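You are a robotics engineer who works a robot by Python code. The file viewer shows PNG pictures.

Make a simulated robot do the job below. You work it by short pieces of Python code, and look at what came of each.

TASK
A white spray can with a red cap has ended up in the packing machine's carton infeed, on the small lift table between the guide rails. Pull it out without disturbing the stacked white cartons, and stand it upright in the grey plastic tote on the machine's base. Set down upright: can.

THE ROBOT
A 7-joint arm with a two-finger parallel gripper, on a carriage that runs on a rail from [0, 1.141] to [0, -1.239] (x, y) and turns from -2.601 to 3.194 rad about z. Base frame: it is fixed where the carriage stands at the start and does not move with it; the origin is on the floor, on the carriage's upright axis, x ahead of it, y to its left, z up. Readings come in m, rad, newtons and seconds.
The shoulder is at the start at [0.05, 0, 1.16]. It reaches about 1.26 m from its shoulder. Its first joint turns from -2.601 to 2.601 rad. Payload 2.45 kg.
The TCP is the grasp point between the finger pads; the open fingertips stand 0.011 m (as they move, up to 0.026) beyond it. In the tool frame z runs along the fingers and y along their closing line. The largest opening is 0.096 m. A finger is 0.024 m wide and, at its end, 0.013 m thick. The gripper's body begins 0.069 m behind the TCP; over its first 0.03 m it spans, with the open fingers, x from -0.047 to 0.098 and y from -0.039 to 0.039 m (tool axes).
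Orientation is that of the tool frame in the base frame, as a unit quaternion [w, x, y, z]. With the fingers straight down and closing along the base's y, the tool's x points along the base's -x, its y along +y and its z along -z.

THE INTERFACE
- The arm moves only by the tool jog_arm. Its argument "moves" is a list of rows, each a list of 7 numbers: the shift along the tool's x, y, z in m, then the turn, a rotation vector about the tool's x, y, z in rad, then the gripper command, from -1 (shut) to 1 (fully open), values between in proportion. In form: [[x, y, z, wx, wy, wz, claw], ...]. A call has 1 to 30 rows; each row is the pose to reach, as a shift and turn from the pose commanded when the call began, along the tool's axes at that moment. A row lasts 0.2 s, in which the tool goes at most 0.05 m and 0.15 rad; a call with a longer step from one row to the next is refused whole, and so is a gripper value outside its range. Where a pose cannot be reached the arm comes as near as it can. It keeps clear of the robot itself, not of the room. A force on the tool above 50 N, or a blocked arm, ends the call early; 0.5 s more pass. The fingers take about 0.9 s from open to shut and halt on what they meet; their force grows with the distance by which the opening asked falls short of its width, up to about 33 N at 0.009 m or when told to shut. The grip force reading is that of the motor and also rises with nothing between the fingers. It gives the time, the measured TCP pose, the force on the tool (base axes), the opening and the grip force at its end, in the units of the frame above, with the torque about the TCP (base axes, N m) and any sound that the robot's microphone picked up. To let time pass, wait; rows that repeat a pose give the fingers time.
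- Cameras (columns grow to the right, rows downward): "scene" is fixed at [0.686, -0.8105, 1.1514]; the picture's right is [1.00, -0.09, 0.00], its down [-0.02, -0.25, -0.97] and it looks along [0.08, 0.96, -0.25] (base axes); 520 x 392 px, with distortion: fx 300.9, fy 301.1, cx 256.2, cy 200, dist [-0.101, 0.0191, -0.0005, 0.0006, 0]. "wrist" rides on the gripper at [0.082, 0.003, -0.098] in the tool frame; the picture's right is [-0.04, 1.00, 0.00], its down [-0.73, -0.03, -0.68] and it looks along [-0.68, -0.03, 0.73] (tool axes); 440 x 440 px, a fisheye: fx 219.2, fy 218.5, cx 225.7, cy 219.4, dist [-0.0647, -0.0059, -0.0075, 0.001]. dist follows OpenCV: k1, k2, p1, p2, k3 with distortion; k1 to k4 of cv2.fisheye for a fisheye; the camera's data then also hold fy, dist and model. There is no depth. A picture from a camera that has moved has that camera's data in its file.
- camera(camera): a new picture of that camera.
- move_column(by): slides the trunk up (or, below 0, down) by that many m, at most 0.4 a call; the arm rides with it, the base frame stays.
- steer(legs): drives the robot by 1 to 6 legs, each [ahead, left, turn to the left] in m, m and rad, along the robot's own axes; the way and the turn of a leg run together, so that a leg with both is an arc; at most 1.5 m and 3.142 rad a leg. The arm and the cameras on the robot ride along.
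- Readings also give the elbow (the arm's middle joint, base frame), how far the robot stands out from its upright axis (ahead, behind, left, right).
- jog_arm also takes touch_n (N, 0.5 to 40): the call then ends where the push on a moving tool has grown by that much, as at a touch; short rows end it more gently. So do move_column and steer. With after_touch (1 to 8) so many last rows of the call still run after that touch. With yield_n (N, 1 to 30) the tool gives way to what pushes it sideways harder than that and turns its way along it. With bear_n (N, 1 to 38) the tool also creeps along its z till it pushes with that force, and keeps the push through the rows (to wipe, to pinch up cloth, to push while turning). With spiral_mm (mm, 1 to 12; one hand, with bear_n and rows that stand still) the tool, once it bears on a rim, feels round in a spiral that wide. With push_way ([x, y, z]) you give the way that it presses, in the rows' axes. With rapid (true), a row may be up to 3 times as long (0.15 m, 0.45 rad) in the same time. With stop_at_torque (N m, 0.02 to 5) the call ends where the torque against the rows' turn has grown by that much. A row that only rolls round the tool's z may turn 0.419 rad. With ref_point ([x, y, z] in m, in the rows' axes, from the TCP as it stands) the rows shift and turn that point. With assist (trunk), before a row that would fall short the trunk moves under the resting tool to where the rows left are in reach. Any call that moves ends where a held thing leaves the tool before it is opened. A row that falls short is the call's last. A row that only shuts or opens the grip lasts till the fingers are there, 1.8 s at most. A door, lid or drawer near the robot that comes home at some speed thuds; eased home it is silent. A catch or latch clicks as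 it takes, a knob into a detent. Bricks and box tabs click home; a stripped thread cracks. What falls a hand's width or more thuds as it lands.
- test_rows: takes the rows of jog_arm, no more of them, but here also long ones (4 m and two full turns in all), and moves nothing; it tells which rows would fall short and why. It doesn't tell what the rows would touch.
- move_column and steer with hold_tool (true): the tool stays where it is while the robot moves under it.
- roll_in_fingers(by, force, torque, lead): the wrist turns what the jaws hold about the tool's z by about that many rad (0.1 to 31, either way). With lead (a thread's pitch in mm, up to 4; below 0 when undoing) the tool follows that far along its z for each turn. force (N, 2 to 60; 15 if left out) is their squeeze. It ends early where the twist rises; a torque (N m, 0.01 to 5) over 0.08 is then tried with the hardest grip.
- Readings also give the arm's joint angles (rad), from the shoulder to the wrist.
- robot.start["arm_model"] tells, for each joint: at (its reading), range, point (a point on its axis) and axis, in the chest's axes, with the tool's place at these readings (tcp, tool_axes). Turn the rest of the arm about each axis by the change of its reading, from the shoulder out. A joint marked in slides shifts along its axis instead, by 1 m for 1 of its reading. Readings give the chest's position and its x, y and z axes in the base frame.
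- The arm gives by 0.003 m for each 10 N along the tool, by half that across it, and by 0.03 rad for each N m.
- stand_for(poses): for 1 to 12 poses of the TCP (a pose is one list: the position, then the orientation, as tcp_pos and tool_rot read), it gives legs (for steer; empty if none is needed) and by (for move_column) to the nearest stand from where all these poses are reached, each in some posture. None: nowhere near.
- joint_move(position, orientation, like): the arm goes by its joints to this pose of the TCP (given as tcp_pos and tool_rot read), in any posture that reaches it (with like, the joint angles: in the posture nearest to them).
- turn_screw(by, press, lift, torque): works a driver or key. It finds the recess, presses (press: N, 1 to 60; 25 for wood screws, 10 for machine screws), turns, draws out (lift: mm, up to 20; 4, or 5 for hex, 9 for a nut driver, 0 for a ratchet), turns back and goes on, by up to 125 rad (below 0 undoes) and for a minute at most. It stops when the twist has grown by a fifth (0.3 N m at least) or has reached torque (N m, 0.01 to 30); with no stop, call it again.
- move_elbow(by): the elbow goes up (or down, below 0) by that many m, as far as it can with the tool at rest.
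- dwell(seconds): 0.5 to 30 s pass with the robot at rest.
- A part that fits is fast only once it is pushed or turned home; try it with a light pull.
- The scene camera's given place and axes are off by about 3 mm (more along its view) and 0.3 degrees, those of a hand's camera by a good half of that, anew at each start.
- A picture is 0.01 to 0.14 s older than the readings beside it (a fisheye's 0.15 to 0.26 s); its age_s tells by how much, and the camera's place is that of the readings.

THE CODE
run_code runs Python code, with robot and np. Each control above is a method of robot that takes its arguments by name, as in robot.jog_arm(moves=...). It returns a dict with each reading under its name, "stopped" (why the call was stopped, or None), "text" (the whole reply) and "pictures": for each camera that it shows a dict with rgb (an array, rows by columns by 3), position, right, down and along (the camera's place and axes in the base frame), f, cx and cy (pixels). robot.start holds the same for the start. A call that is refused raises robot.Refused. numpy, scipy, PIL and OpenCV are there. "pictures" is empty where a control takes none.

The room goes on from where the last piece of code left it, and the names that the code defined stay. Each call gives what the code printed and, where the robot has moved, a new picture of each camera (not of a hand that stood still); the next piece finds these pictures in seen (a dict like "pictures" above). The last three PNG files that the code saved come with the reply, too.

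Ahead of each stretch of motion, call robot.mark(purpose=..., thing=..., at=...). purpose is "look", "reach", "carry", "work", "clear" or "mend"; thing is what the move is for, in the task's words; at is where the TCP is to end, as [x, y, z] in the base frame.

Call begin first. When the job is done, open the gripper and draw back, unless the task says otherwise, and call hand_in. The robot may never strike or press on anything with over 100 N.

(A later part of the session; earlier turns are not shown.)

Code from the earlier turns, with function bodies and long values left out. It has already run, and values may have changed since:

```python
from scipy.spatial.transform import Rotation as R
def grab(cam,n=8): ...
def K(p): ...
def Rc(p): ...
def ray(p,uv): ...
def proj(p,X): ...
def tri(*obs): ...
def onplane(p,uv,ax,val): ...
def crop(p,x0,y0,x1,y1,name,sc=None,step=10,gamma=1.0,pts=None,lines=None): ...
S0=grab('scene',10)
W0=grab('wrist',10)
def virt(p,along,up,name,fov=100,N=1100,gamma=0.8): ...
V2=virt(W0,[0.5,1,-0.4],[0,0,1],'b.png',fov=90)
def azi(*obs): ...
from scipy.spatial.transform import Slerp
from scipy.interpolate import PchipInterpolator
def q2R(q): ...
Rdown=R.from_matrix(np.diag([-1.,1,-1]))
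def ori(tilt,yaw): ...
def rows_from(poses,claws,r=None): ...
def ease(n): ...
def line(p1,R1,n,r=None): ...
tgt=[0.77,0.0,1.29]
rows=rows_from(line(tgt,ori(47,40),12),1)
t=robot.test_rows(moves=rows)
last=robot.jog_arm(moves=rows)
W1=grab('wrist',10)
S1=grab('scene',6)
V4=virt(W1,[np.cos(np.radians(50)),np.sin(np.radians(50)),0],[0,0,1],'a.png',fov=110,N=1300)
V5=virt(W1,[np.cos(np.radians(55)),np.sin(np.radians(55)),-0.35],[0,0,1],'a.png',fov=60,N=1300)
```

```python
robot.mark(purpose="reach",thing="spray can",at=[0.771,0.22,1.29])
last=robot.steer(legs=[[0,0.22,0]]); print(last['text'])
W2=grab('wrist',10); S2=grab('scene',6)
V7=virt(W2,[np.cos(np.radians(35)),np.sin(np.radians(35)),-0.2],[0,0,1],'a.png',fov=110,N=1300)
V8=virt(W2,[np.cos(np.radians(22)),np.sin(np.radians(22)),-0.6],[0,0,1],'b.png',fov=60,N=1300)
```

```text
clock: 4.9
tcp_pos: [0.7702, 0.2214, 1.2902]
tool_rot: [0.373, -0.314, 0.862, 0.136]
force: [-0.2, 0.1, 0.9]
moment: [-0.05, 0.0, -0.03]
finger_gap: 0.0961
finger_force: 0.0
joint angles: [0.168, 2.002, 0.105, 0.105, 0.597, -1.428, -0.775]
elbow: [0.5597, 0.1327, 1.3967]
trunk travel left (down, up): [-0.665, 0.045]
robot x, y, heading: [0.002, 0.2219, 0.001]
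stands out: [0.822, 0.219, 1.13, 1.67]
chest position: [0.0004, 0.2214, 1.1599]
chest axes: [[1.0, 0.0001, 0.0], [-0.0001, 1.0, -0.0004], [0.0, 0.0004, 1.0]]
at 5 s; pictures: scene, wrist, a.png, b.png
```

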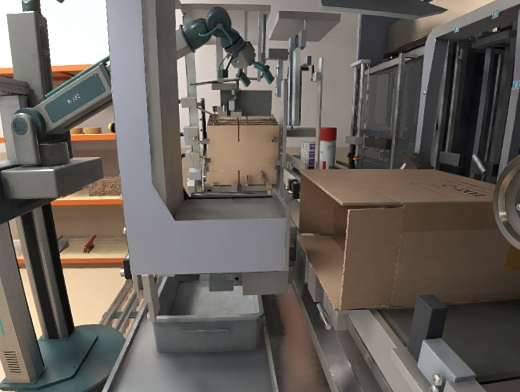

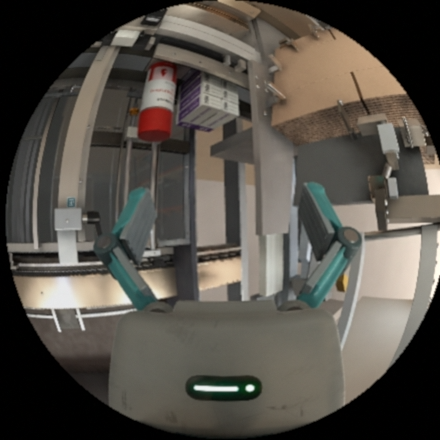

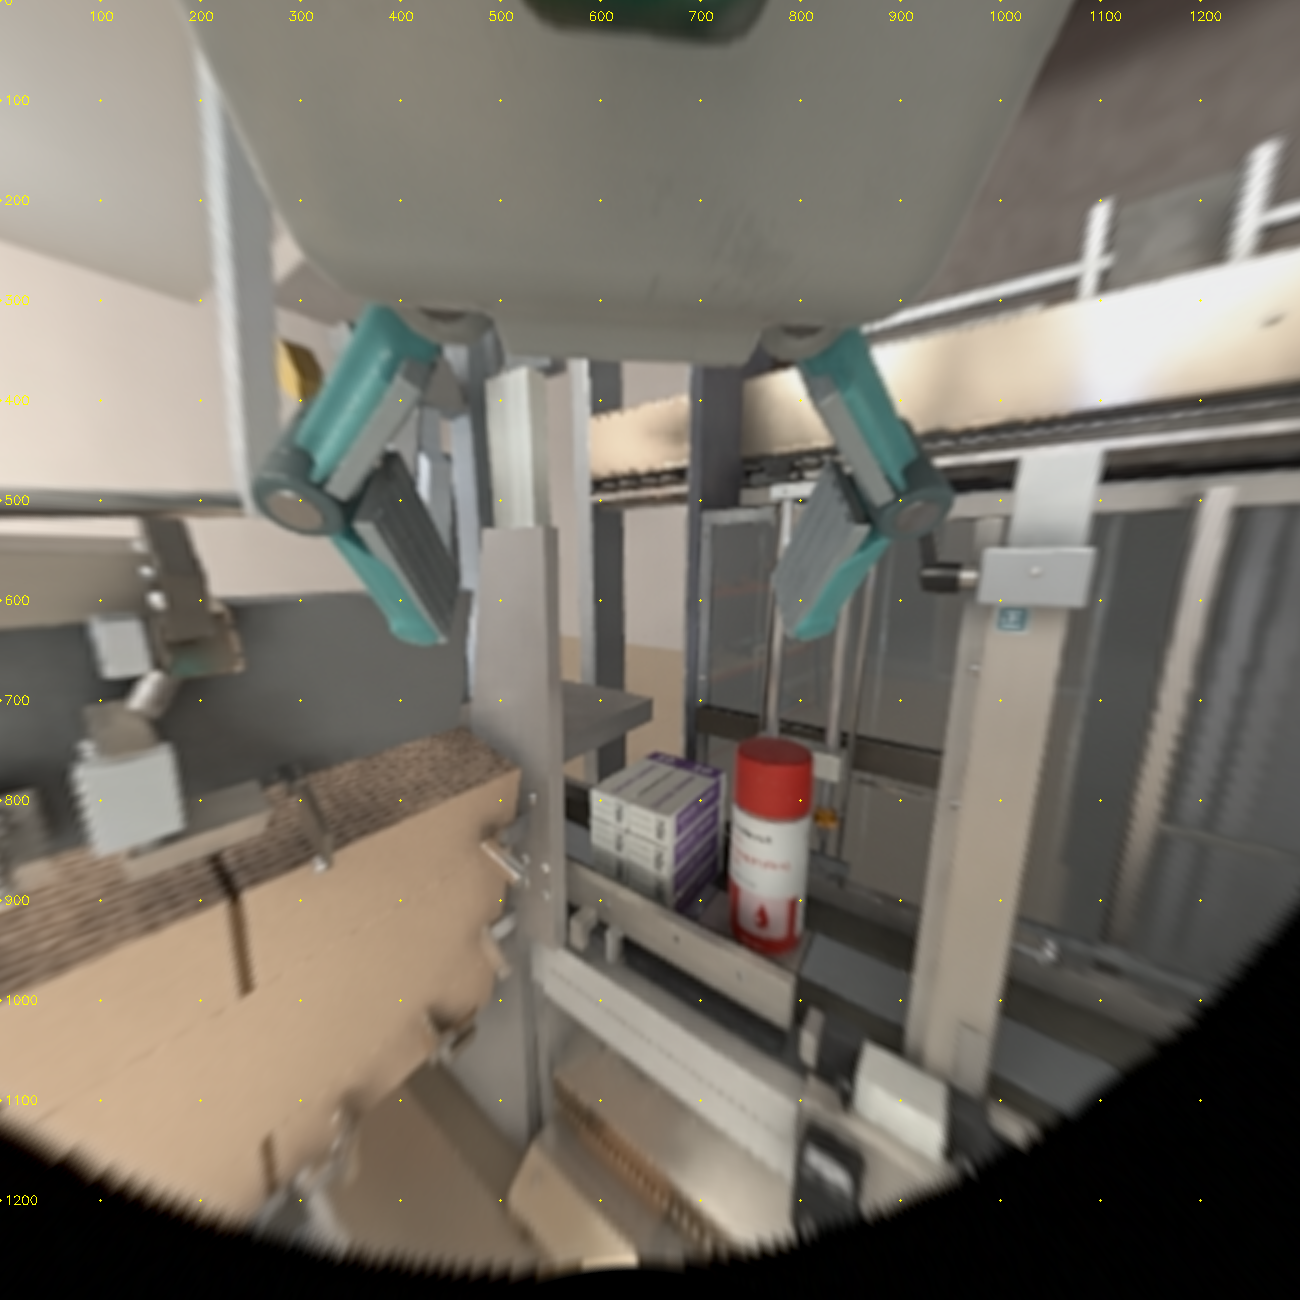

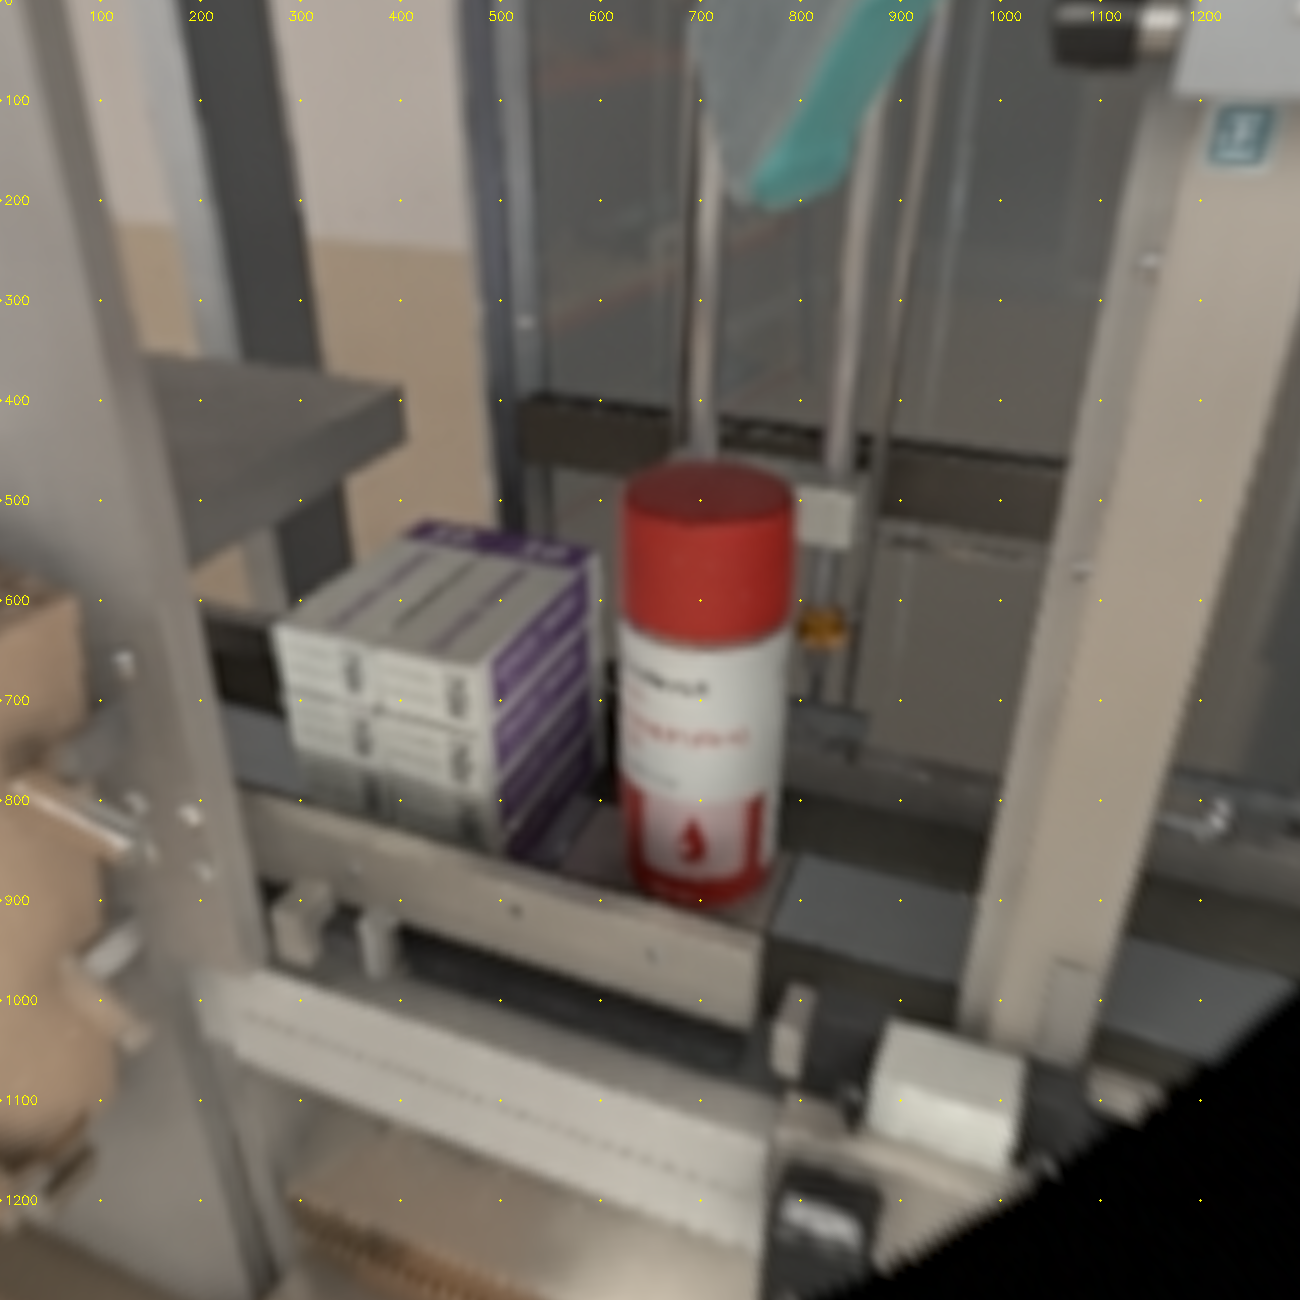

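```python
print('can top',tri((S0,(328,127.5)),(V5,(856,623)),(V8,(709,492))))
print('can top SW',tri((S0,(328,127.5)),(V8,(709,492))),'WW',tri((V5,(856,623)),(V8,(709,492))))
a=ray(V8,(622,560)); b=ray(V8,(793,560)); da=abs(np.arctan2(a[1],a[0])-np.arctan2(b[1],b[0]))
C=azi((S0,(328,133)),(V8,(707.5,560)),(V5,(852,680))); D=np.linalg.norm(C-W2['position'][:2]); rad=D*np.sin(da/2); print(C,'radius',rad)
for nm,uv in [('top near',(708,521)),('cap low',(705,645)),('bottom',(695,905))]:
    d=ray(V8,uv); print(nm,W2['position'][2]+d[2]/np.hypot(d[0],d[1])*(D-rad))
print('cartons corner',tri((S0,(309,142.5)),(V5,(680,722)),(V8,(488,663))))
print('rail end',tri((V5,(778,970)),(V8,(760,933))))
print('lever hub',tri((V4,(714,660)),(V7,(923,577))), 'block',tri((V4,(733,644)),(V7,(984,548))))
print('mag post top',tri((S0,(284,79)),(V7,(550,528))))
print('cyl top',tri((S0,(297,48)),(V7,(525,370))))
print('rod bottom',tri((S0,(258.5,81)),(V4,(431,636)),(V7,(256,515))))
print('clamp',tri((S0,(231,105)),(V4,(290,750)),(V7,(130,800))))
print('slit',tri((S0,(238,141)),(V4,(324,890)),(V7,(247,993))))
print('far block',tri((S0,(357,140)),(V8,(850,520))),'far rod top',tri((S0,(351,65)),(V7,(773,490))))
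crop(S2,0,0,300,200,'a.png',gamma=0.8)
```

```text
can top (array([1.0373, 0.2696, 1.1373]), [np.float64(0.9), np.float64(11.6), np.float64(9.0)])
can top SW (array([1.0391, 0.2668, 1.1366]), [np.float64(0.5), np.float64(4.2)]) WW (array([1.0208, 0.261 , 1.1437]), [np.float64(1.1), np.float64(1.4)])
[1.0388 0.2705] radius 0.03281594182069261
top near 1.1377047193524044
cap low 1.0877328868817189
bottom 0.9580691670626584
cartons corner (array([0.9859, 0.3374, 1.0777]), [np.float64(1.3), np.float64(8.7), np.float64(8.3)])
rail end (array([0.9368, 0.2101, 1.0256]), [np.float64(0.9), np.float64(1.1)])
lever hub (array([0.9381, 0.1621, 1.2911]), [np.float64(0.2), np.float64(0.3)]) block (array([0.9329, 0.1389, 1.3041]), [np.float64(1.3), np.float64(2.2)])
mag post top (array([0.8971, 0.3857, 1.3197]), [np.float64(0.4), np.float64(2.2)])
cyl top (array([0.9642, 0.4795, 1.4576]), [np.float64(0.8), np.float64(4.4)])
rod bottom (array([0.8136, 0.5721, 1.3276]), [np.float64(1.7), np.float64(21.3), np.float64(45.8)])
clamp (array([0.6876, 0.3717, 1.2197]), [np.float64(1.6), np.float64(5.3), np.float64(13.5)])
slit (array([0.7136, 0.4251, 1.0812]), [np.float64(1.6), np.float64(4.8), np.float64(9.1)])
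far block (array([1.1361, 0.2318, 1.0927]), [np.float64(1.1), np.float64(8.3)]) far rod top (array([1.1332, 0.3157, 1.3663]), [np.float64(0.5), np.float64(1.8)])
at 5 s; pictures: a.png
```

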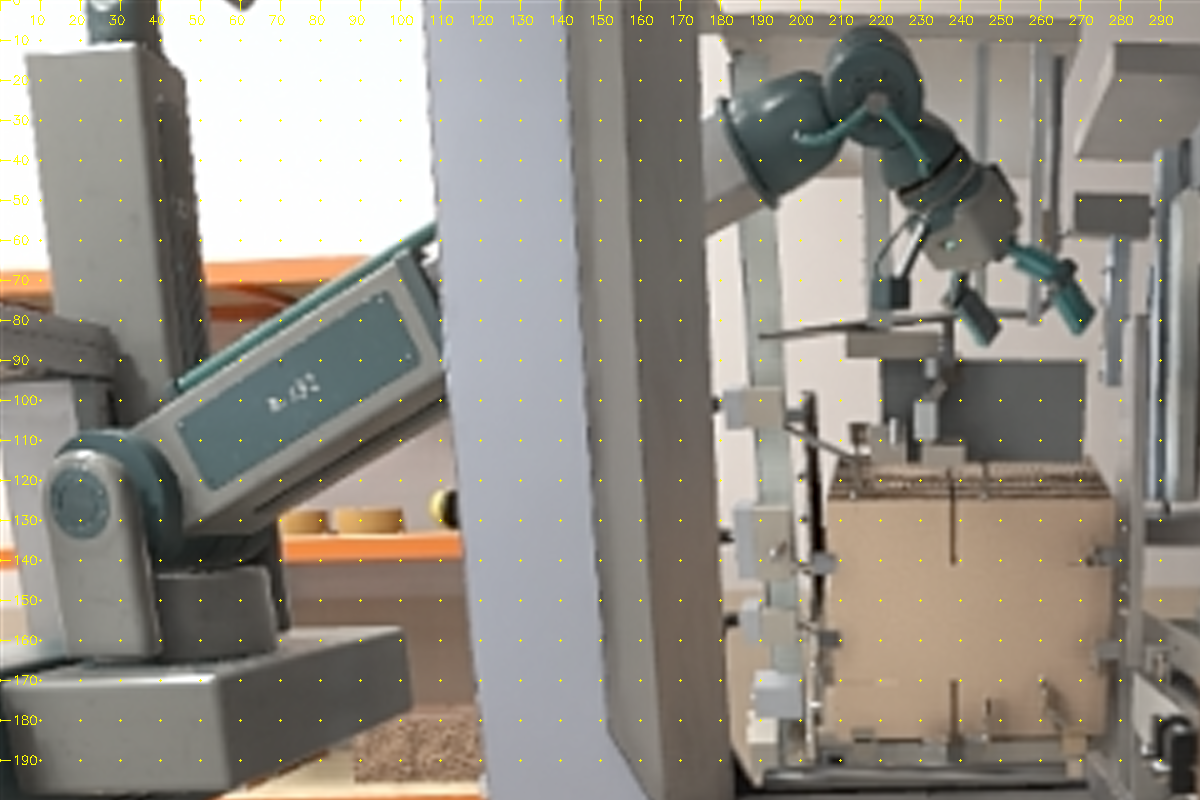

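```python
def spline(ts,wps,n):
    f=PchipInterpolator(ts,np.array(wps,float),axis=0)
    return [(v[:3],ori(v[3],v[4])) for v in f(np.minimum(ease(n),1))]
def maxstep(rows):
    a=np.vstack([np.zeros(7),rows]); 
    return np.linalg.norm(np.diff(a[:,:3],axis=0),axis=1).max(), max((R.from_rotvec(a[i,3:6]).inv()*R.from_rotvec(a[i+1,3:6])).magnitude() for i in range(len(a)-1))
hand=np.array([[sx*0.014,sy*y,z] for sx in(-1,1) for sy in(-1,1) for y,z in[(0.062,0.012),(0.075,-0.035),(0.04,-0.07)]]+[[0.1,sy*0.025,-0.09] for sy in(-1,1)]+[[0,sy*0.06,-0.217] for sy in(-1,1)])
tgt=[1.02,0.268,1.182]
poses=spline([0,0.45,1],[[*last['tcp_pos'],47,40],[0.83,0.266,1.225,20,4],[*tgt,0,0]],18)
for p,Rr in poses:
    H=p+Rr.apply(hand); print(p.round(3),'x max',H[:,0].max().round(3),'y',H[:,1].min().round(3),H[:,1].max().round(3),'zmin',H[:,2].min().round(3))
rows=rows_from(poses,1); print(maxstep(rows)); t=robot.test_rows(moves=rows); print(t['text'])
if 'every row' in t['text']:
    robot.mark(purpose="reach",thing="spray can",at=tgt)
    last=robot.jog_arm(moves=rows); print(last['text'])
    W3=grab('wrist',10); S3=grab('scene',8)
    V9=virt(W3,[0.5,0,-1],[1,0,0],'a.png',fov=100,N=1300)
    crop(S3,260,30,400,180,'b.png',gamma=0.9)
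```

```text
[0.771 0.225 1.286] x max 0.823 y 0.084 0.286 zmin 1.267
[0.774 0.23  1.28 ] x max 0.823 y 0.099 0.292 zmin 1.261
[0.777 0.236 1.272] x max 0.823 y 0.118 0.3 zmin 1.254
[0.783 0.243 1.264] x max 0.824 y 0.139 0.309 zmin 1.246
[0.791 0.251 1.254] x max 0.826 y 0.159 0.32 zmin 1.237
[0.801 0.257 1.245] x max 0.831 y 0.178 0.33 zmin 1.228
[0.812 0.263 1.236] x max 0.838 y 0.185 0.337 zmin 1.219
[0.826 0.266 1.227] x max 0.848 y 0.189 0.34 zmin 1.211
[0.84  0.266 1.22 ] x max 0.861 y 0.19 0.341 zmin 1.204
[0.859 0.267 1.213] x max 0.878 y 0.191 0.342 zmin 1.198
[0.88  0.267 1.206] x max 0.898 y 0.192 0.342 zmin 1.192
[0.903 0.267 1.2  ] x max 0.92 y 0.192 0.343 zmin 1.186
[0.927 0.268 1.195] x max 0.943 y 0.192 0.343 zmin 1.181
[0.95  0.268 1.191] x max 0.966 y 0.193 0.343 zmin 1.178
[0.973 0.268 1.187] x max 0.987 y 0.193 0.343 zmin 1.175
[0.992 0.268 1.185] x max 1.007 y 0.193 0.343 zmin 1.172
[1.008 0.268 1.183] x max 1.023 y 0.193 0.343 zmin 1.171
[1.02  0.268 1.182] x max 1.034 y 0.193 0.343 zmin 1.17
(np.float64(0.024479356954782844), 0.11958592470038942)
every row is in reach
clock: 9.1
tcp_pos: [1.0197, 0.2672, 1.1822]
tool_rot: [0.0, 0.0, 1.0, -0.002]
force: [-0.4, 1.2, 0.2]
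moment: [0.05, 0.0, -0.02]
finger_gap: 0.0961
finger_force: 0.0
joint angles: [-0.049, 1.812, 0.271, 0.271, -0.003, -1.813, 0.047]
elbow: [0.9238, 0.2619, 1.3761]
joints allow a turn about the tool's z of: [2.967, -2.967]
trunk travel left (down, up): [-0.665, 0.045]
robot x, y, heading: [-0.0008, 0.2194, -0.006]
stands out: [1.067, 0.218, 1.129, 1.671]
chest position: [0.0004, 0.2216, 1.1599]
chest axes: [[1.0, 0.0, 0.0], [0.0, 1.0, 0.0], [0.0, 0.0, 1.0]]
at 9 s; pictures: scene, wrist, a.png, b.png
```

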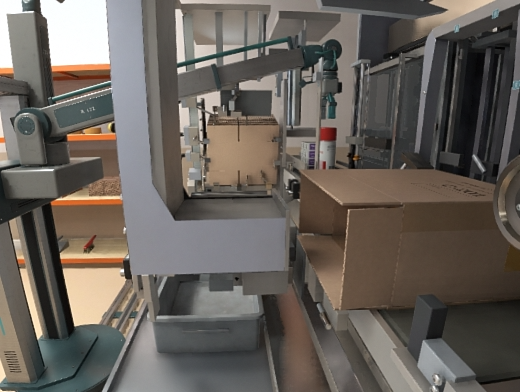

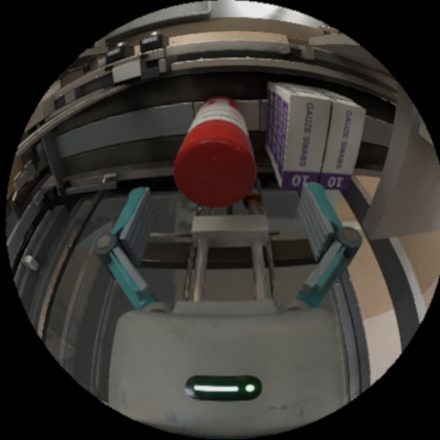

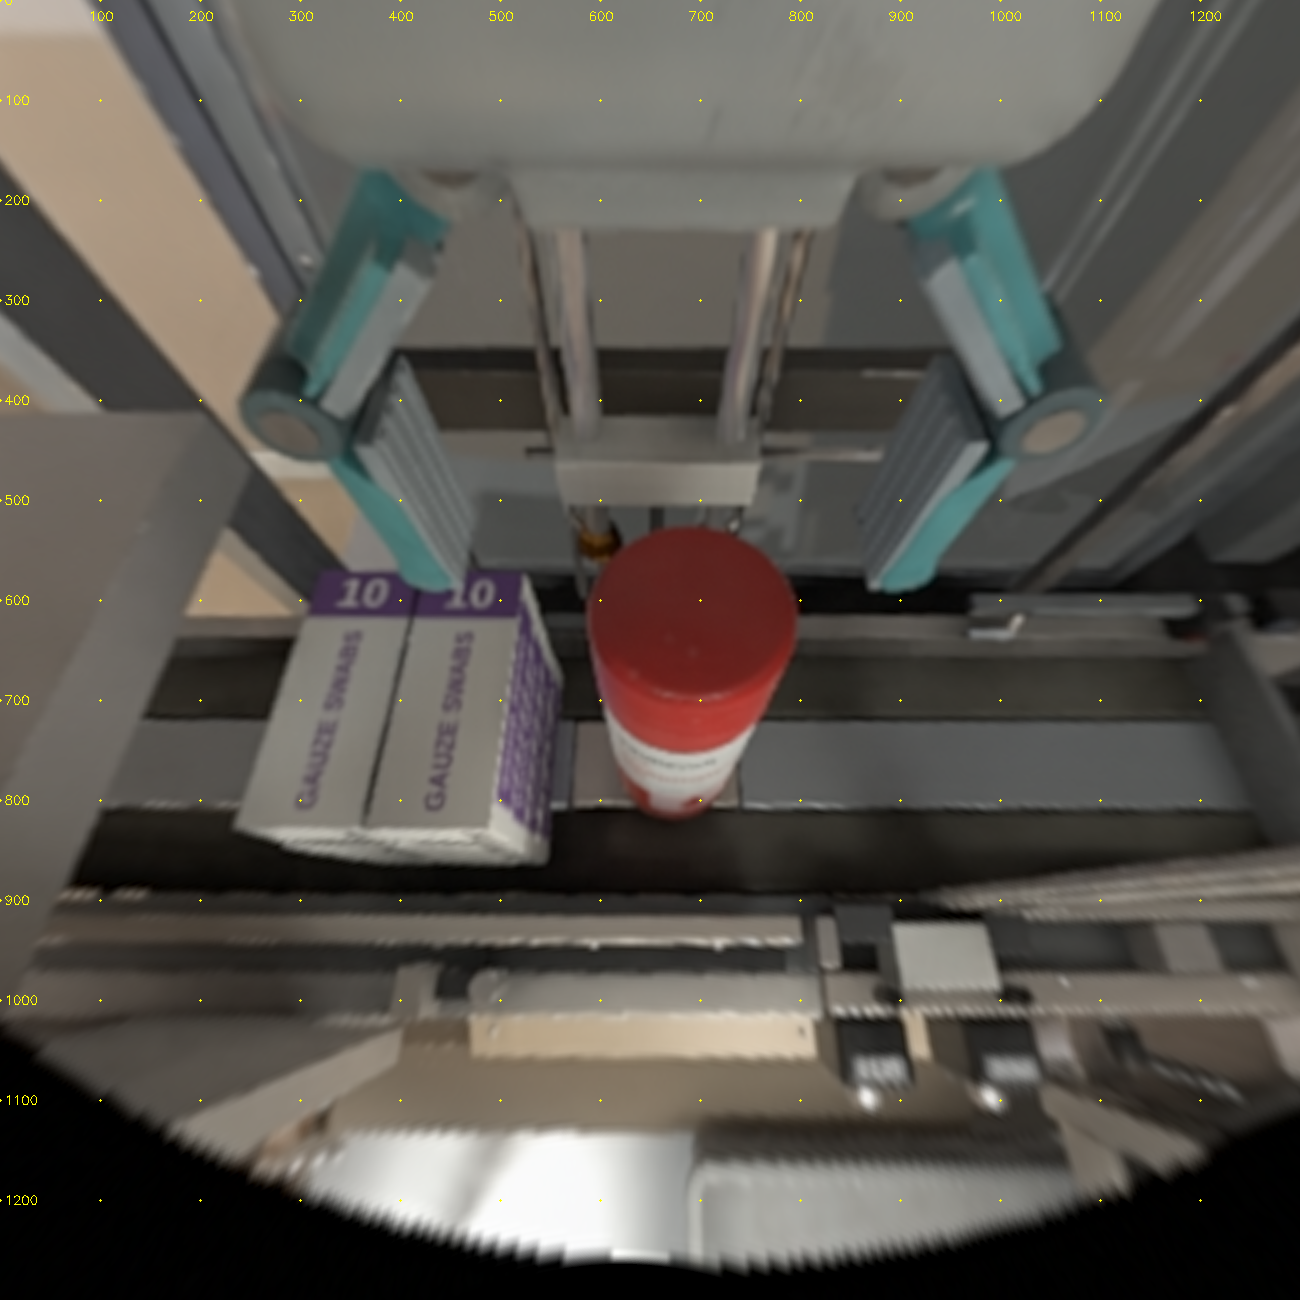

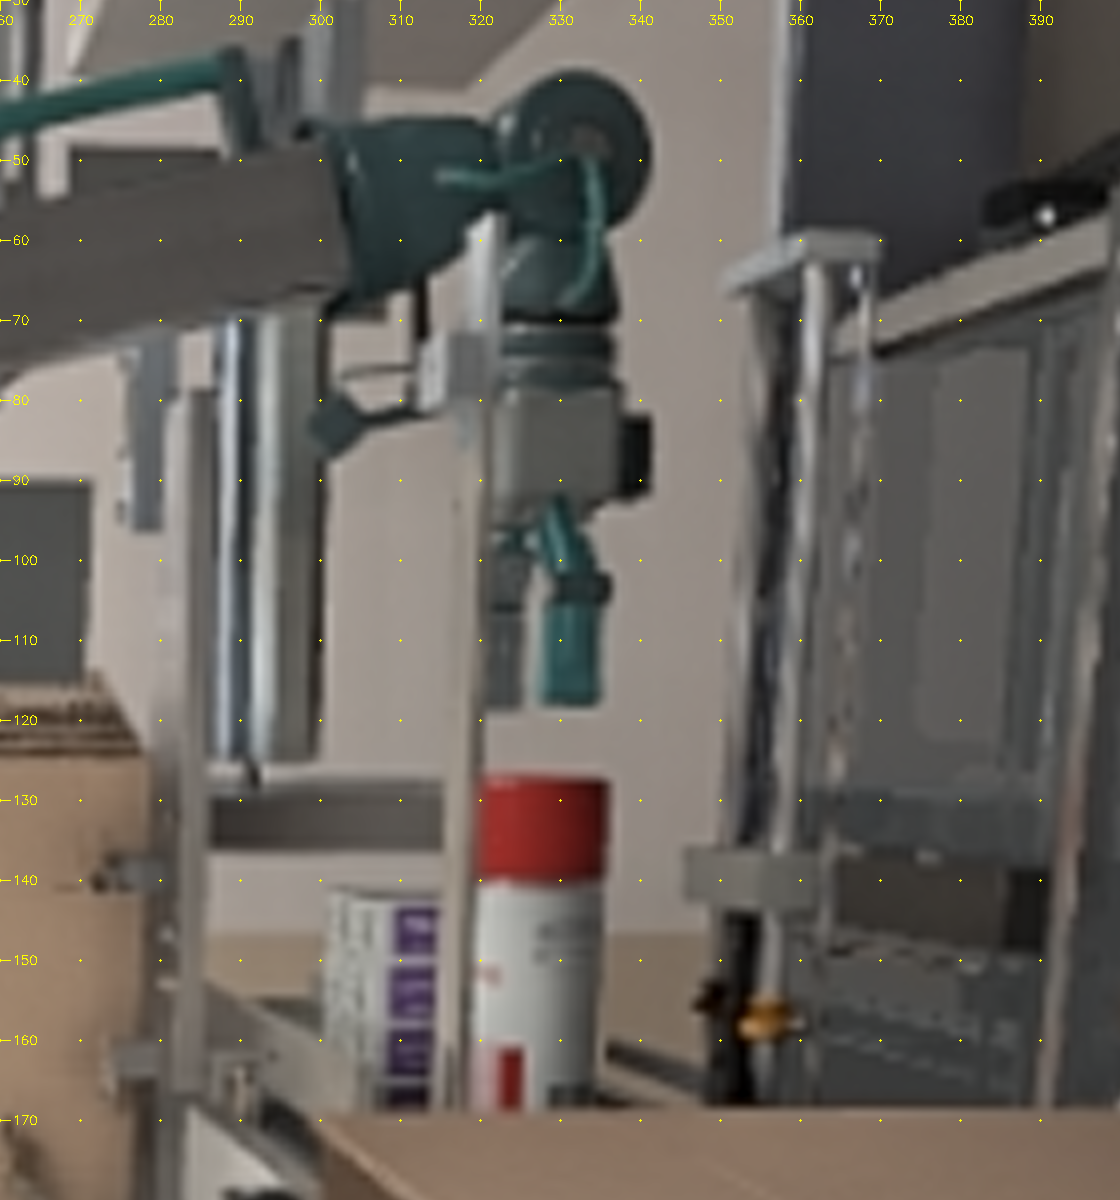

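```python
print('tcp in scene',proj(S3,last['tcp_pos']), 'tips',proj(S3,np.array(last['tcp_pos'])+[[0,-0.055,-0.011],[0,0.055,-0.011]]))
for z in [1.134,1.138,1.142]:
    P=np.array([onplane(V9,uv,2,z) for uv in [(692,527),(692,697),(588,612),(797,612)]])
    print(z,'cx',(P[0,0]+P[1,0])/2,'dx',P[0,0]-P[1,0],'cy',(P[2,1]+P[3,1])/2,'dy',P[2,1]-P[3,1])
print(tri((V9,(692,608)),(V8,(709,492))),tri((V9,(692,608)),(V5,(856,623))))
print('finger tips', onplane(V9,(458,589),2,1.171),onplane(V9,(868,587),2,1.171),onplane(V9,(475,515),2,1.171),onplane(V9,(857,513),2,1.171))
print('pad tops', onplane(V9,(362,447),0,1.0197-0.012),onplane(V9,(984,440),0,1.0197-0.012))
print('cartons',tri((V9,(488,826)),(V8,(488,663))),onplane(V9,(522,572),2,1.08))
print('rail end',tri((V9,(799,940)),(V8,(760,933)),(V5,(778,970))))
print('can bottom near',tri((V9,(672,817)),(V8,(705,905))))
print('far block',onplane(V9,(556,463),2,1.105),onplane(V9,(760,463),2,1.105))
print('tote corner',tri((V9,(692,1163)),(W0,(346.5,65))))
print('plate',onplane(V9,(205,412),2,1.137),onplane(V9,(0,790),2,1.137))
```

```text
tcp in scene [323.09913646 114.86714634] tips [[327.82718473 117.77995942]
 [318.55842921 118.23633185]]
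1.134 cx 1.02715 dx 0.06170000000000009 cy 0.25780000000000003 dy 0.065
1.138 cx 1.0247 dx 0.05999999999999994 cy 0.25815 dy 0.0633
1.142 cx 1.0223 dx 0.05840000000000012 cy 0.2585 dy 0.06140000000000001
(array([1.0193, 0.2596, 1.1443]), [np.float64(3.3), np.float64(2.7)]) (array([1.0192, 0.259 , 1.1451]), [np.float64(0.8), np.float64(0.5)])
finger tips [1.0092 0.3166 1.171 ] [1.0097 0.2191 1.171 ] [1.0316 0.3158 1.171 ] [1.0323 0.2179 1.171 ]
pad tops [1.0077 0.318  1.2156] [1.0077 0.2172 1.2171]
cartons (array([0.9679, 0.3257, 1.0875]), [np.float64(1.7), np.float64(1.5)]) [1.0771 0.3277 1.08  ]
rail end (array([0.9334, 0.2091, 1.0282]), [np.float64(4.8), np.float64(3.3), np.float64(4.3)])
can bottom near (array([0.9922, 0.2538, 0.9731]), [np.float64(10.4), np.float64(13.8)])
far block [1.1167 0.3118 1.105 ] [1.1167 0.2232 1.105 ]
tote corner (array([0.7583, 0.2366, 0.6856]), [np.float64(2.6), np.float64(0.3)])
plate [1.1101 0.4384 1.137 ] [0.9691 0.4405 1.137 ]
at 9 s; pictures: none, as the robot has not moved
```

```python
G=[1.022,0.2585,1.106]
poses=spline([0,0.35,1],[[*last['tcp_pos'],0,0],[G[0],G[1],1.158,0,0],[*G,0,0]],7)
rows=rows_from(poses+[poses[-1]],[0.95,0.9,0.85,0.8,0.8,0.8,0.8,0.8])
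rows.append(rows[-1][:6]+[-1])
robot.mark(purpose="reach",thing="spray can",at=G)
last=robot.jog_arm(moves=rows); print(last['text']); grasp=last
W4=grab('wrist',6); S4=grab('scene',6)
V10=virt(W4,[0.5,0,-1],[1,0,0],'a.png',fov=100,N=1300)
crop(S4,260,30,400,180,'b.png',gamma=0.9)
```

```text
clock: 12.0
tcp_pos: [1.022, 0.2588, 1.1065]
tool_rot: [0.0, 0.0, 1.0, 0.002]
force: [0.3, -0.7, 2.4]
mean force: [0.3, -0.21, 0.52]
moment: [0.03, -0.01, -0.02]
finger_gap: 0.0658
finger_force: 32.4
joint angles: [-0.038, 1.737, 0.264, 0.264, 0.003, -1.737, 0.04]
elbow: [0.9257, 0.2558, 1.3065]
joints allow a turn about the tool's z of: [2.967, -2.967]
trunk travel left (down, up): [-0.665, 0.045]
robot x, y, heading: [-0.0008, 0.2194, -0.006]
stands out: [1.069, 0.219, 1.129, 1.671]
chest position: [0.0002, 0.2216, 1.16]
chest axes: [[1.0, 0.0, 0.0002], [0.0, 1.0, 0.0001], [-0.0002, -0.0001, 1.0]]
at 12 s; pictures: scene, wrist, a.png, b.png
```

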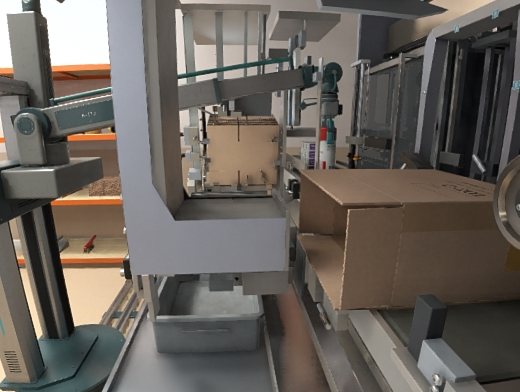

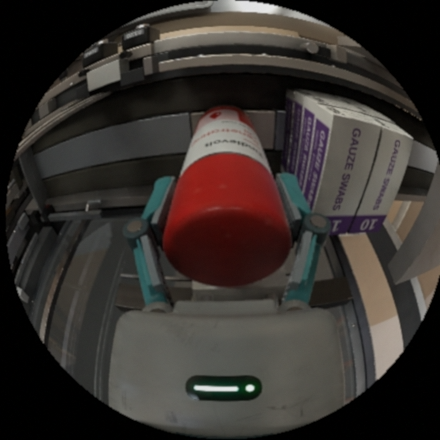

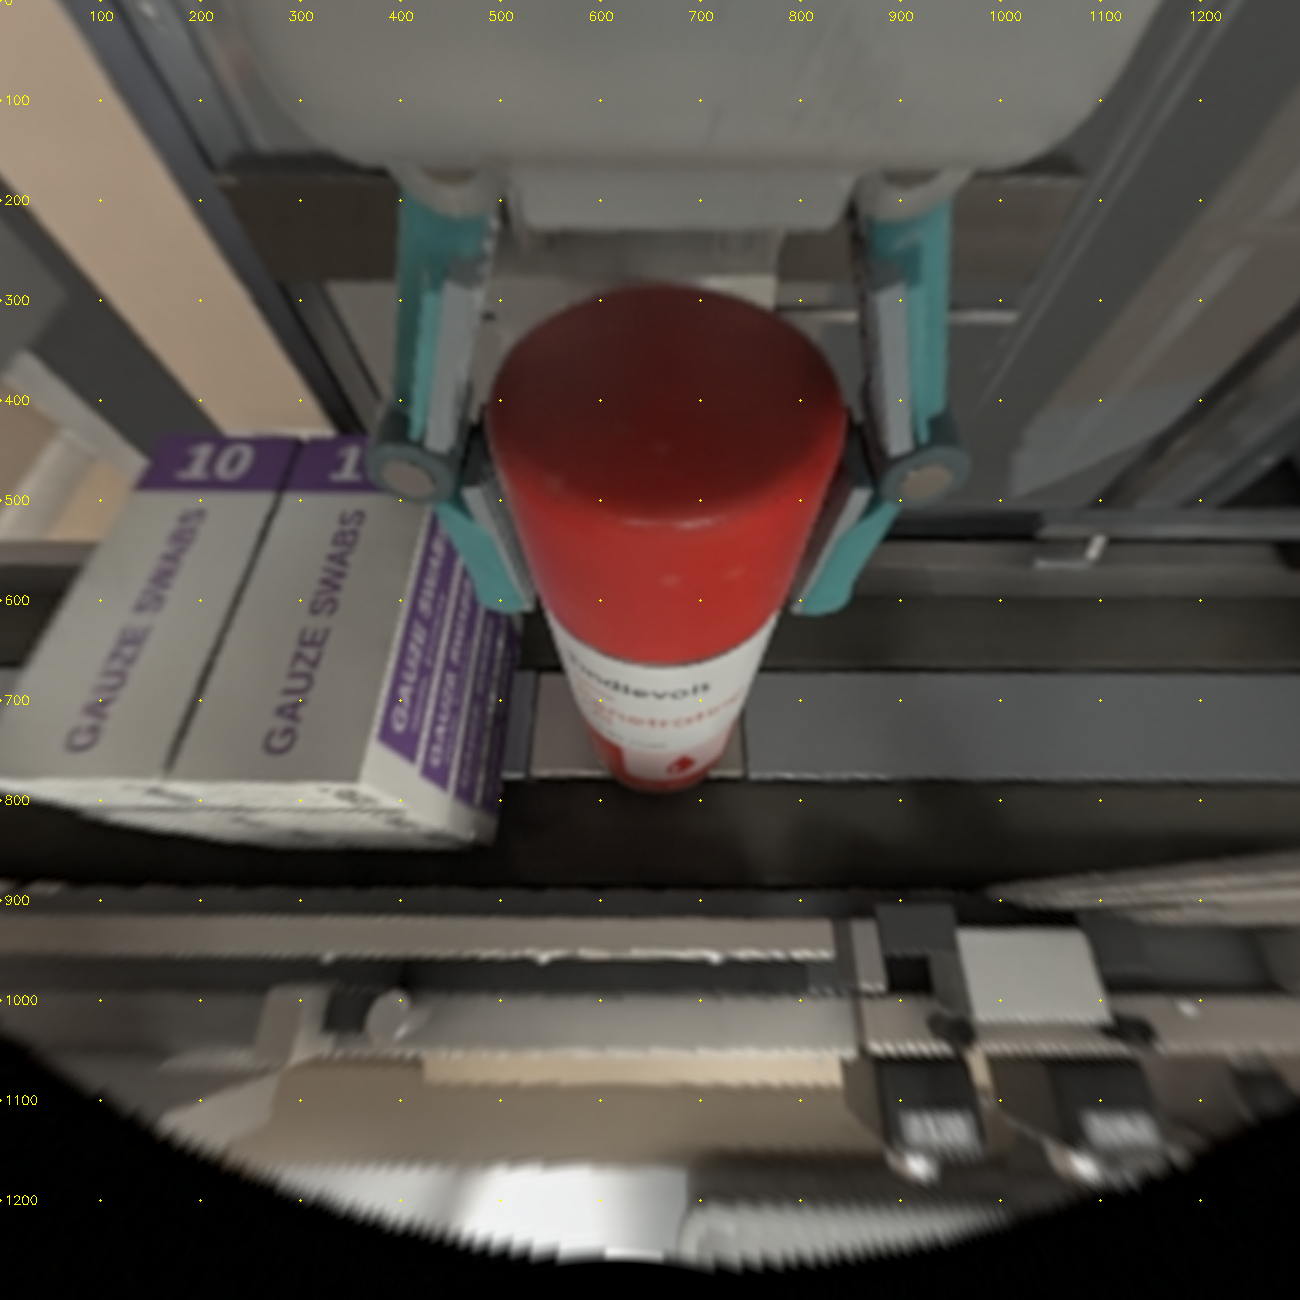

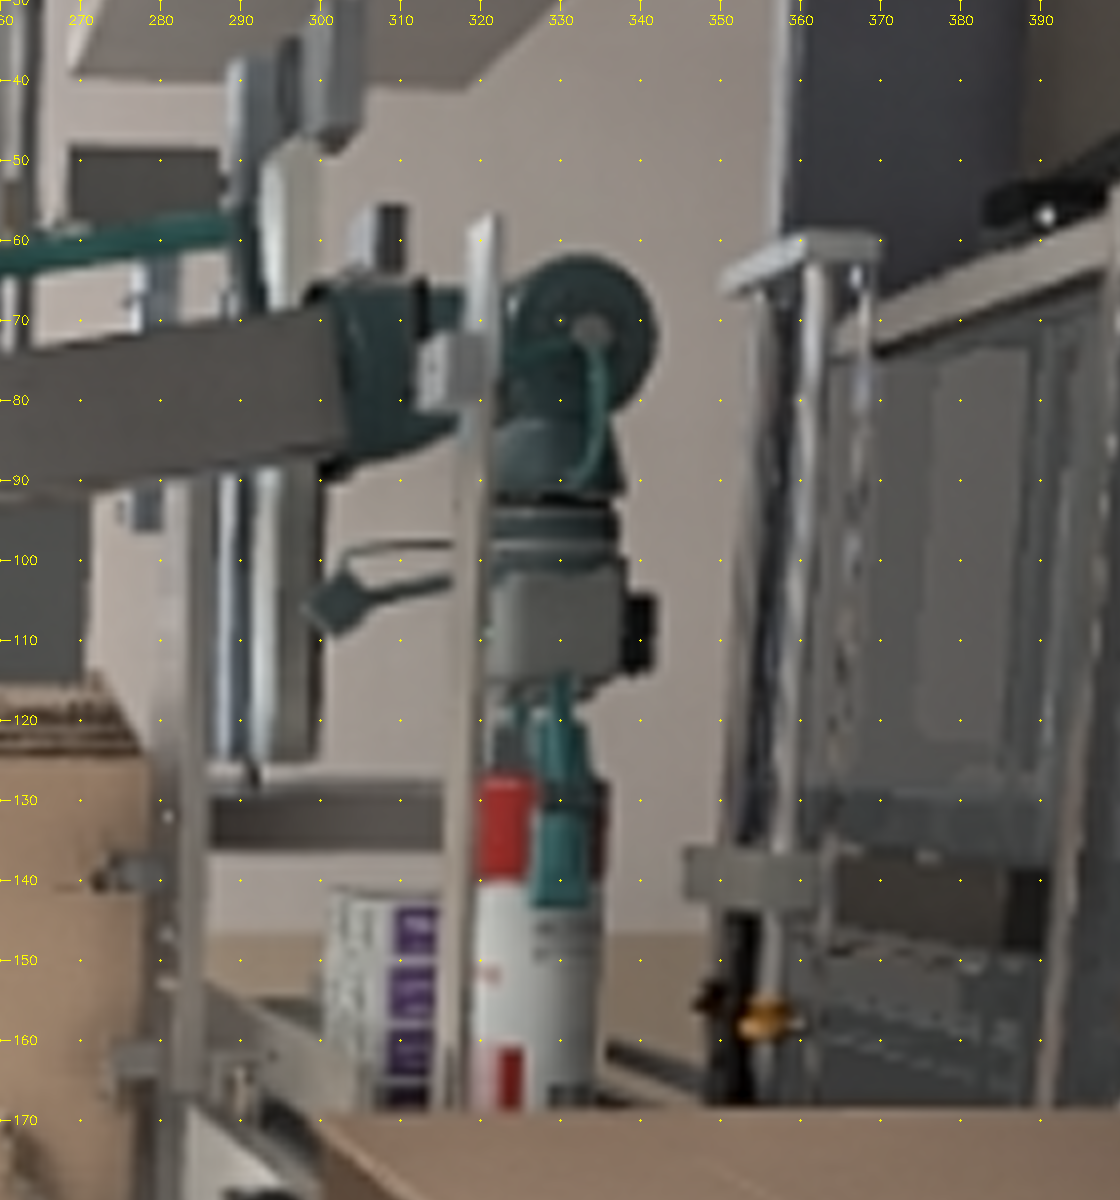

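```python
tgt=[0.61,0.125,1.16]
poses=spline([0,0.17,0.26,0.45,0.62,0.85,1],[[*last['tcp_pos'],0,0],[1.022,0.2588,1.192,0,0],[0.995,0.261,1.215,0,0],[0.89,0.262,1.216,0,0],[0.78,0.235,1.212,0,0],[0.65,0.15,1.195,0,0],[*tgt,0,0]],24)
for p,_ in poses: print(p.round(3))
rows=rows_from(poses,-1); print(maxstep(rows)); t=robot.test_rows(moves=rows); print(t['text'])
if 'every row' in t['text']:
    robot.mark(purpose="carry",thing="spray can",at=tgt)
    last=robot.jog_arm(moves=rows); print(last['text'])
    W5=grab('wrist',10); S5=grab('scene',8)
    V11=virt(W5,[0.2,0,-1],[1,0,0],'a.png',fov=80,N=1300)
    crop(S5,120,60,320,260,'b.png',gamma=0.9)
```

```text
[1.022 0.259 1.118]
[1.022 0.259 1.133]
[1.022 0.259 1.149]
[1.022 0.259 1.167]
[1.022 0.259 1.183]
[1.02  0.259 1.199]
[1.005 0.26  1.212]
[0.985 0.261 1.215]
[0.958 0.262 1.216]
[0.926 0.262 1.216]
[0.893 0.262 1.216]
[0.858 0.259 1.216]
[0.822 0.249 1.214]
[0.786 0.237 1.212]
[0.753 0.222 1.21 ]
[0.72  0.202 1.207]
[0.69  0.18  1.204]
[0.666 0.161 1.199]
[0.649 0.149 1.194]
[0.635 0.141 1.188]
[0.625 0.134 1.18 ]
[0.618 0.13  1.172]
[0.613 0.127 1.165]
[0.61  0.125 1.16 ]
(np.float64(0.03905516308463341), 0.003999994666679467)
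every row is in reach
clock: 17.4
tcp_pos: [0.6104, 0.1254, 1.1595]
tool_rot: [0.001, 0.0, 1.0, 0.001]
force: [0.0, -0.9, -1.5]
moment: [0.01, -0.03, 0.02]
finger_gap: 0.0638
finger_force: 32.6
joint angles: [0.169, 1.934, 0.073, 0.073, 0.003, -1.932, -0.169]
elbow: [0.5163, 0.1399, 1.3394]
joints allow a turn about the tool's z of: [3.142, -2.793]
trunk travel left (down, up): [-0.665, 0.045]
robot x, y, heading: [-0.0008, 0.2194, -0.006]
stands out: [0.657, 0.218, 1.129, 1.671]
chest position: [0.0003, 0.2216, 1.1599]
chest axes: [[1.0, 0.0, 0.0], [0.0, 1.0, 0.0], [0.0, 0.0, 1.0]]
heard: pop, thud
at 17 s; pictures: scene, wrist, a.png, b.png
```

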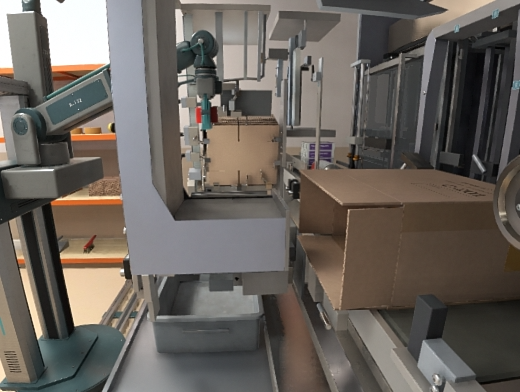

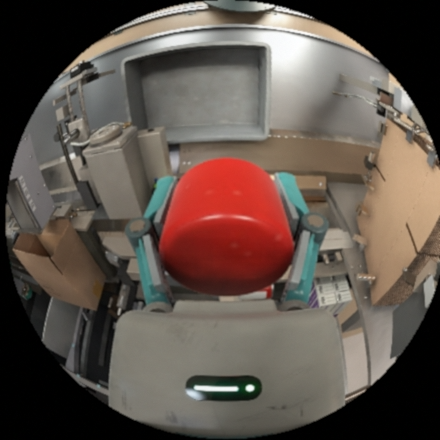

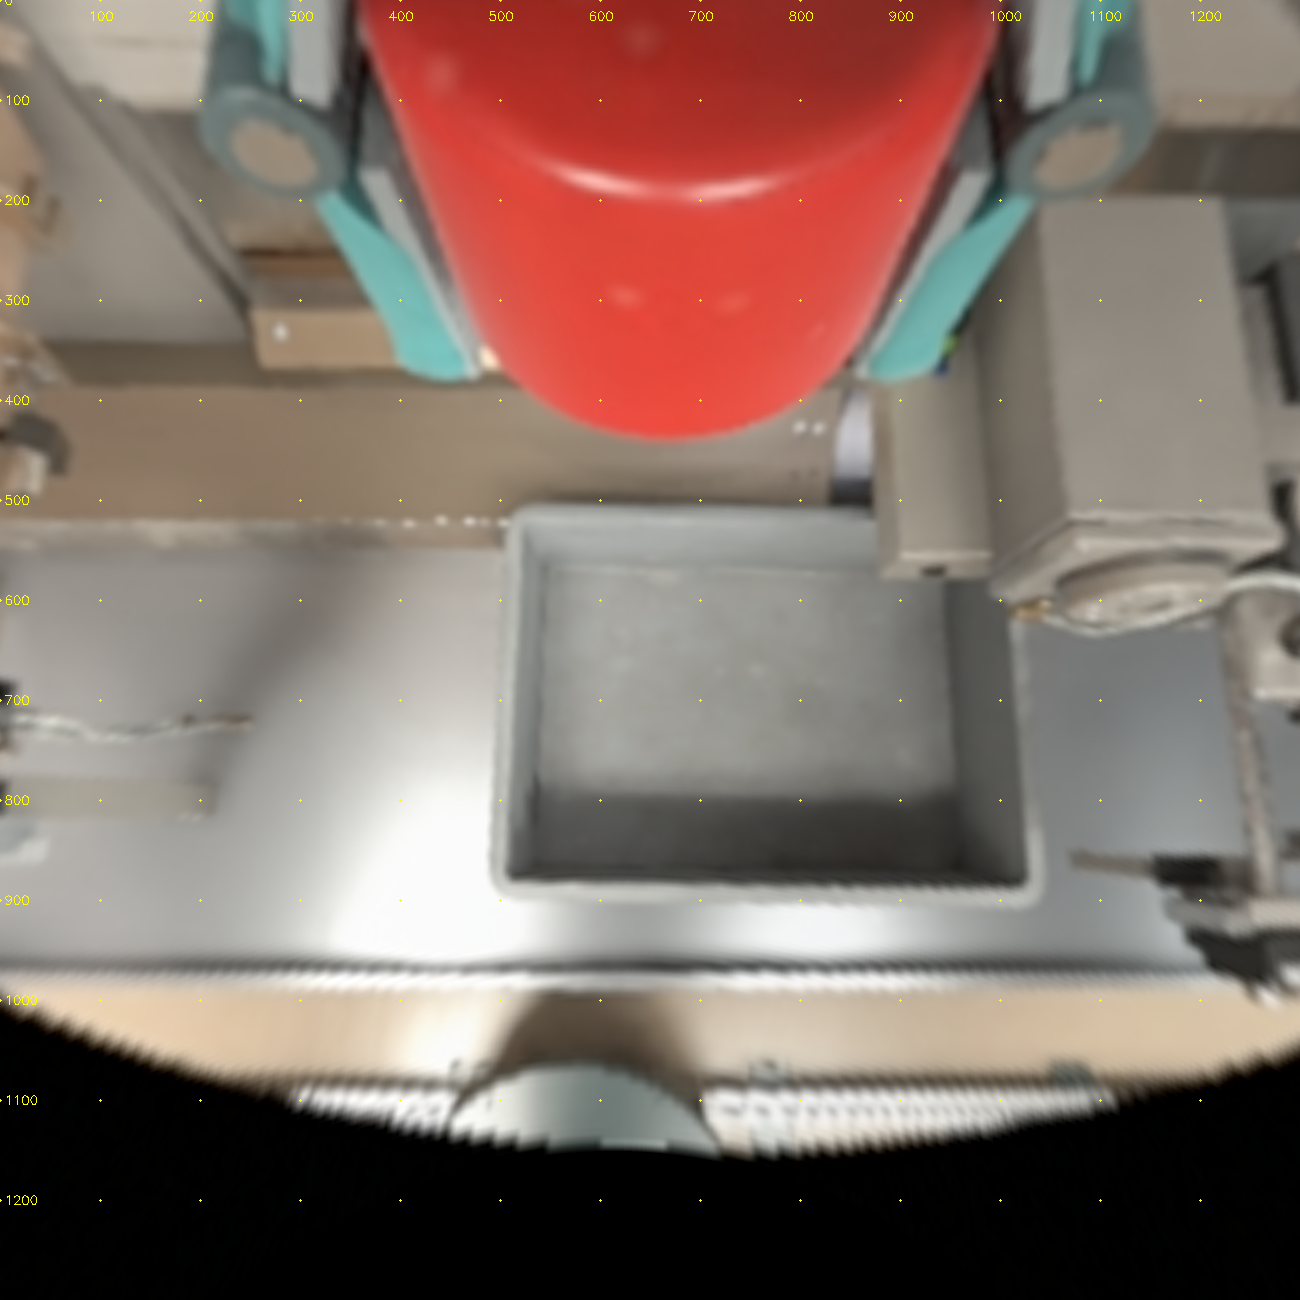

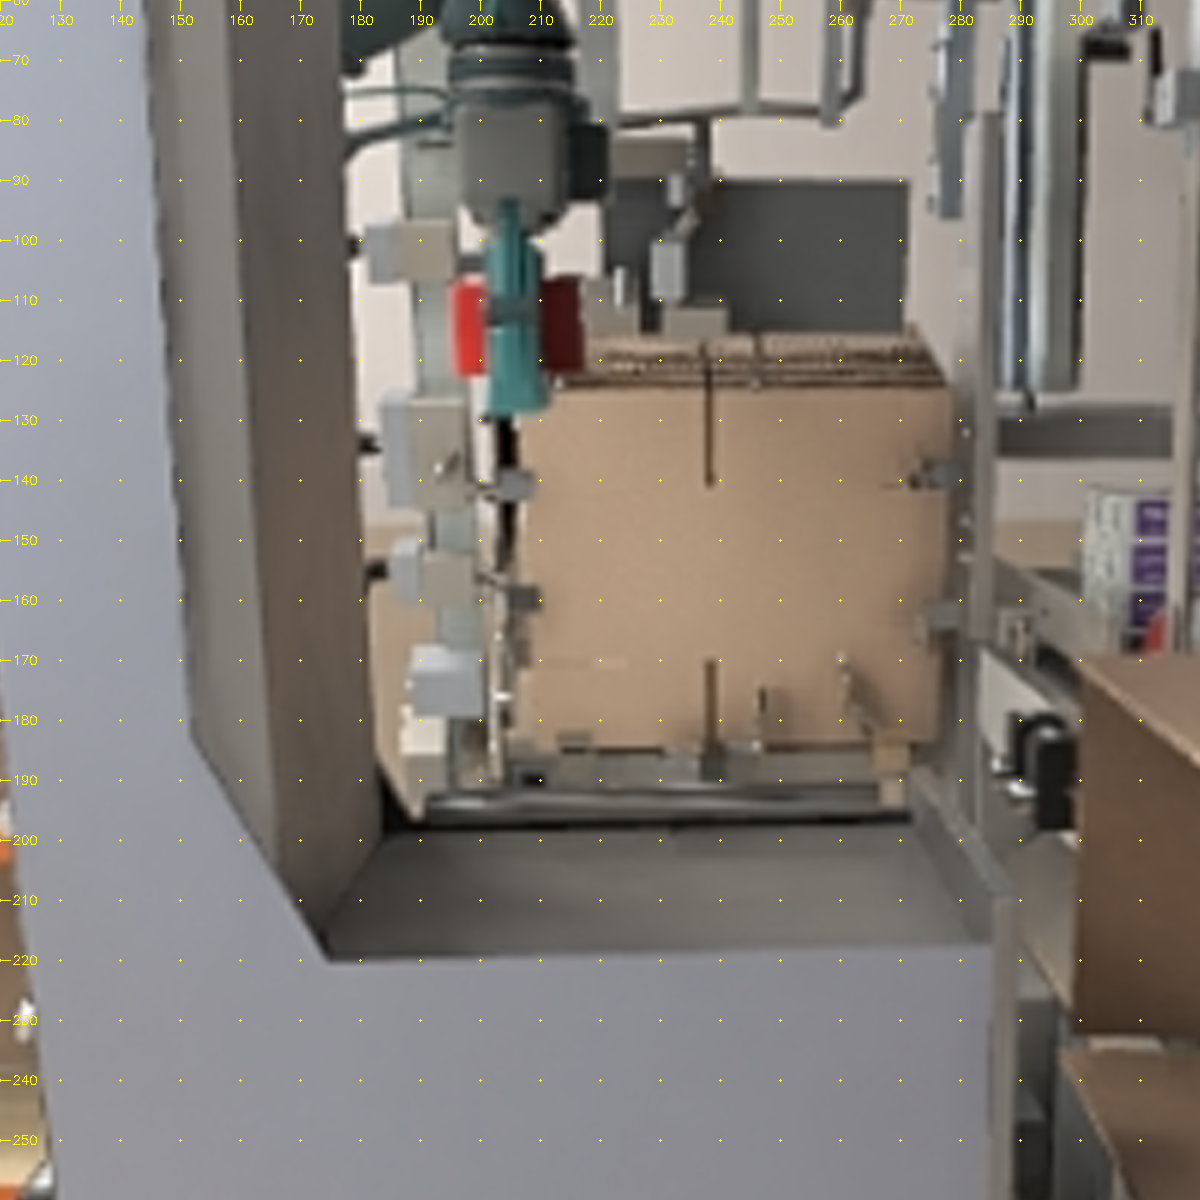

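```python
V12=virt(W5,[1,0.1,-0.55],[0,0,1],'a.png',fov=60,N=1300)
crop(S5,280,120,370,210,'b.png',gamma=0.9,step=5)
for nm,uv in [('rim +x+y',(509,505)),('rim -x+y',(490,895)),('rim -x-y',(1043,906))]: print(nm,onplane(V11,uv,2,0.686))
print('corner',tri((V9,(692,1163)),(W0,(346.5,65)),(V11,(509,505))), tri((V11,(1043,906)),(S0,(146,317))))
print('floor corner',tri((V11,(530,862)),(S0,(179,281))))
```

```text
rim +x+y [0.7576 0.2401 0.686 ]
rim -x+y [0.4652 0.2431 0.686 ]
rim -x-y [ 0.4577 -0.1475  0.686 ]
corner (array([0.7581, 0.238 , 0.6849]), [np.float64(3.4), np.float64(0.4), np.float64(3.0)]) (array([ 0.4609, -0.1481,  0.6827]), [np.float64(5.5), np.float64(1.4)])
floor corner (array([0.4802, 0.233 , 0.5698]), [np.float64(0.6), np.float64(0.1)])
at 17 s; pictures: a.png, b.png
```

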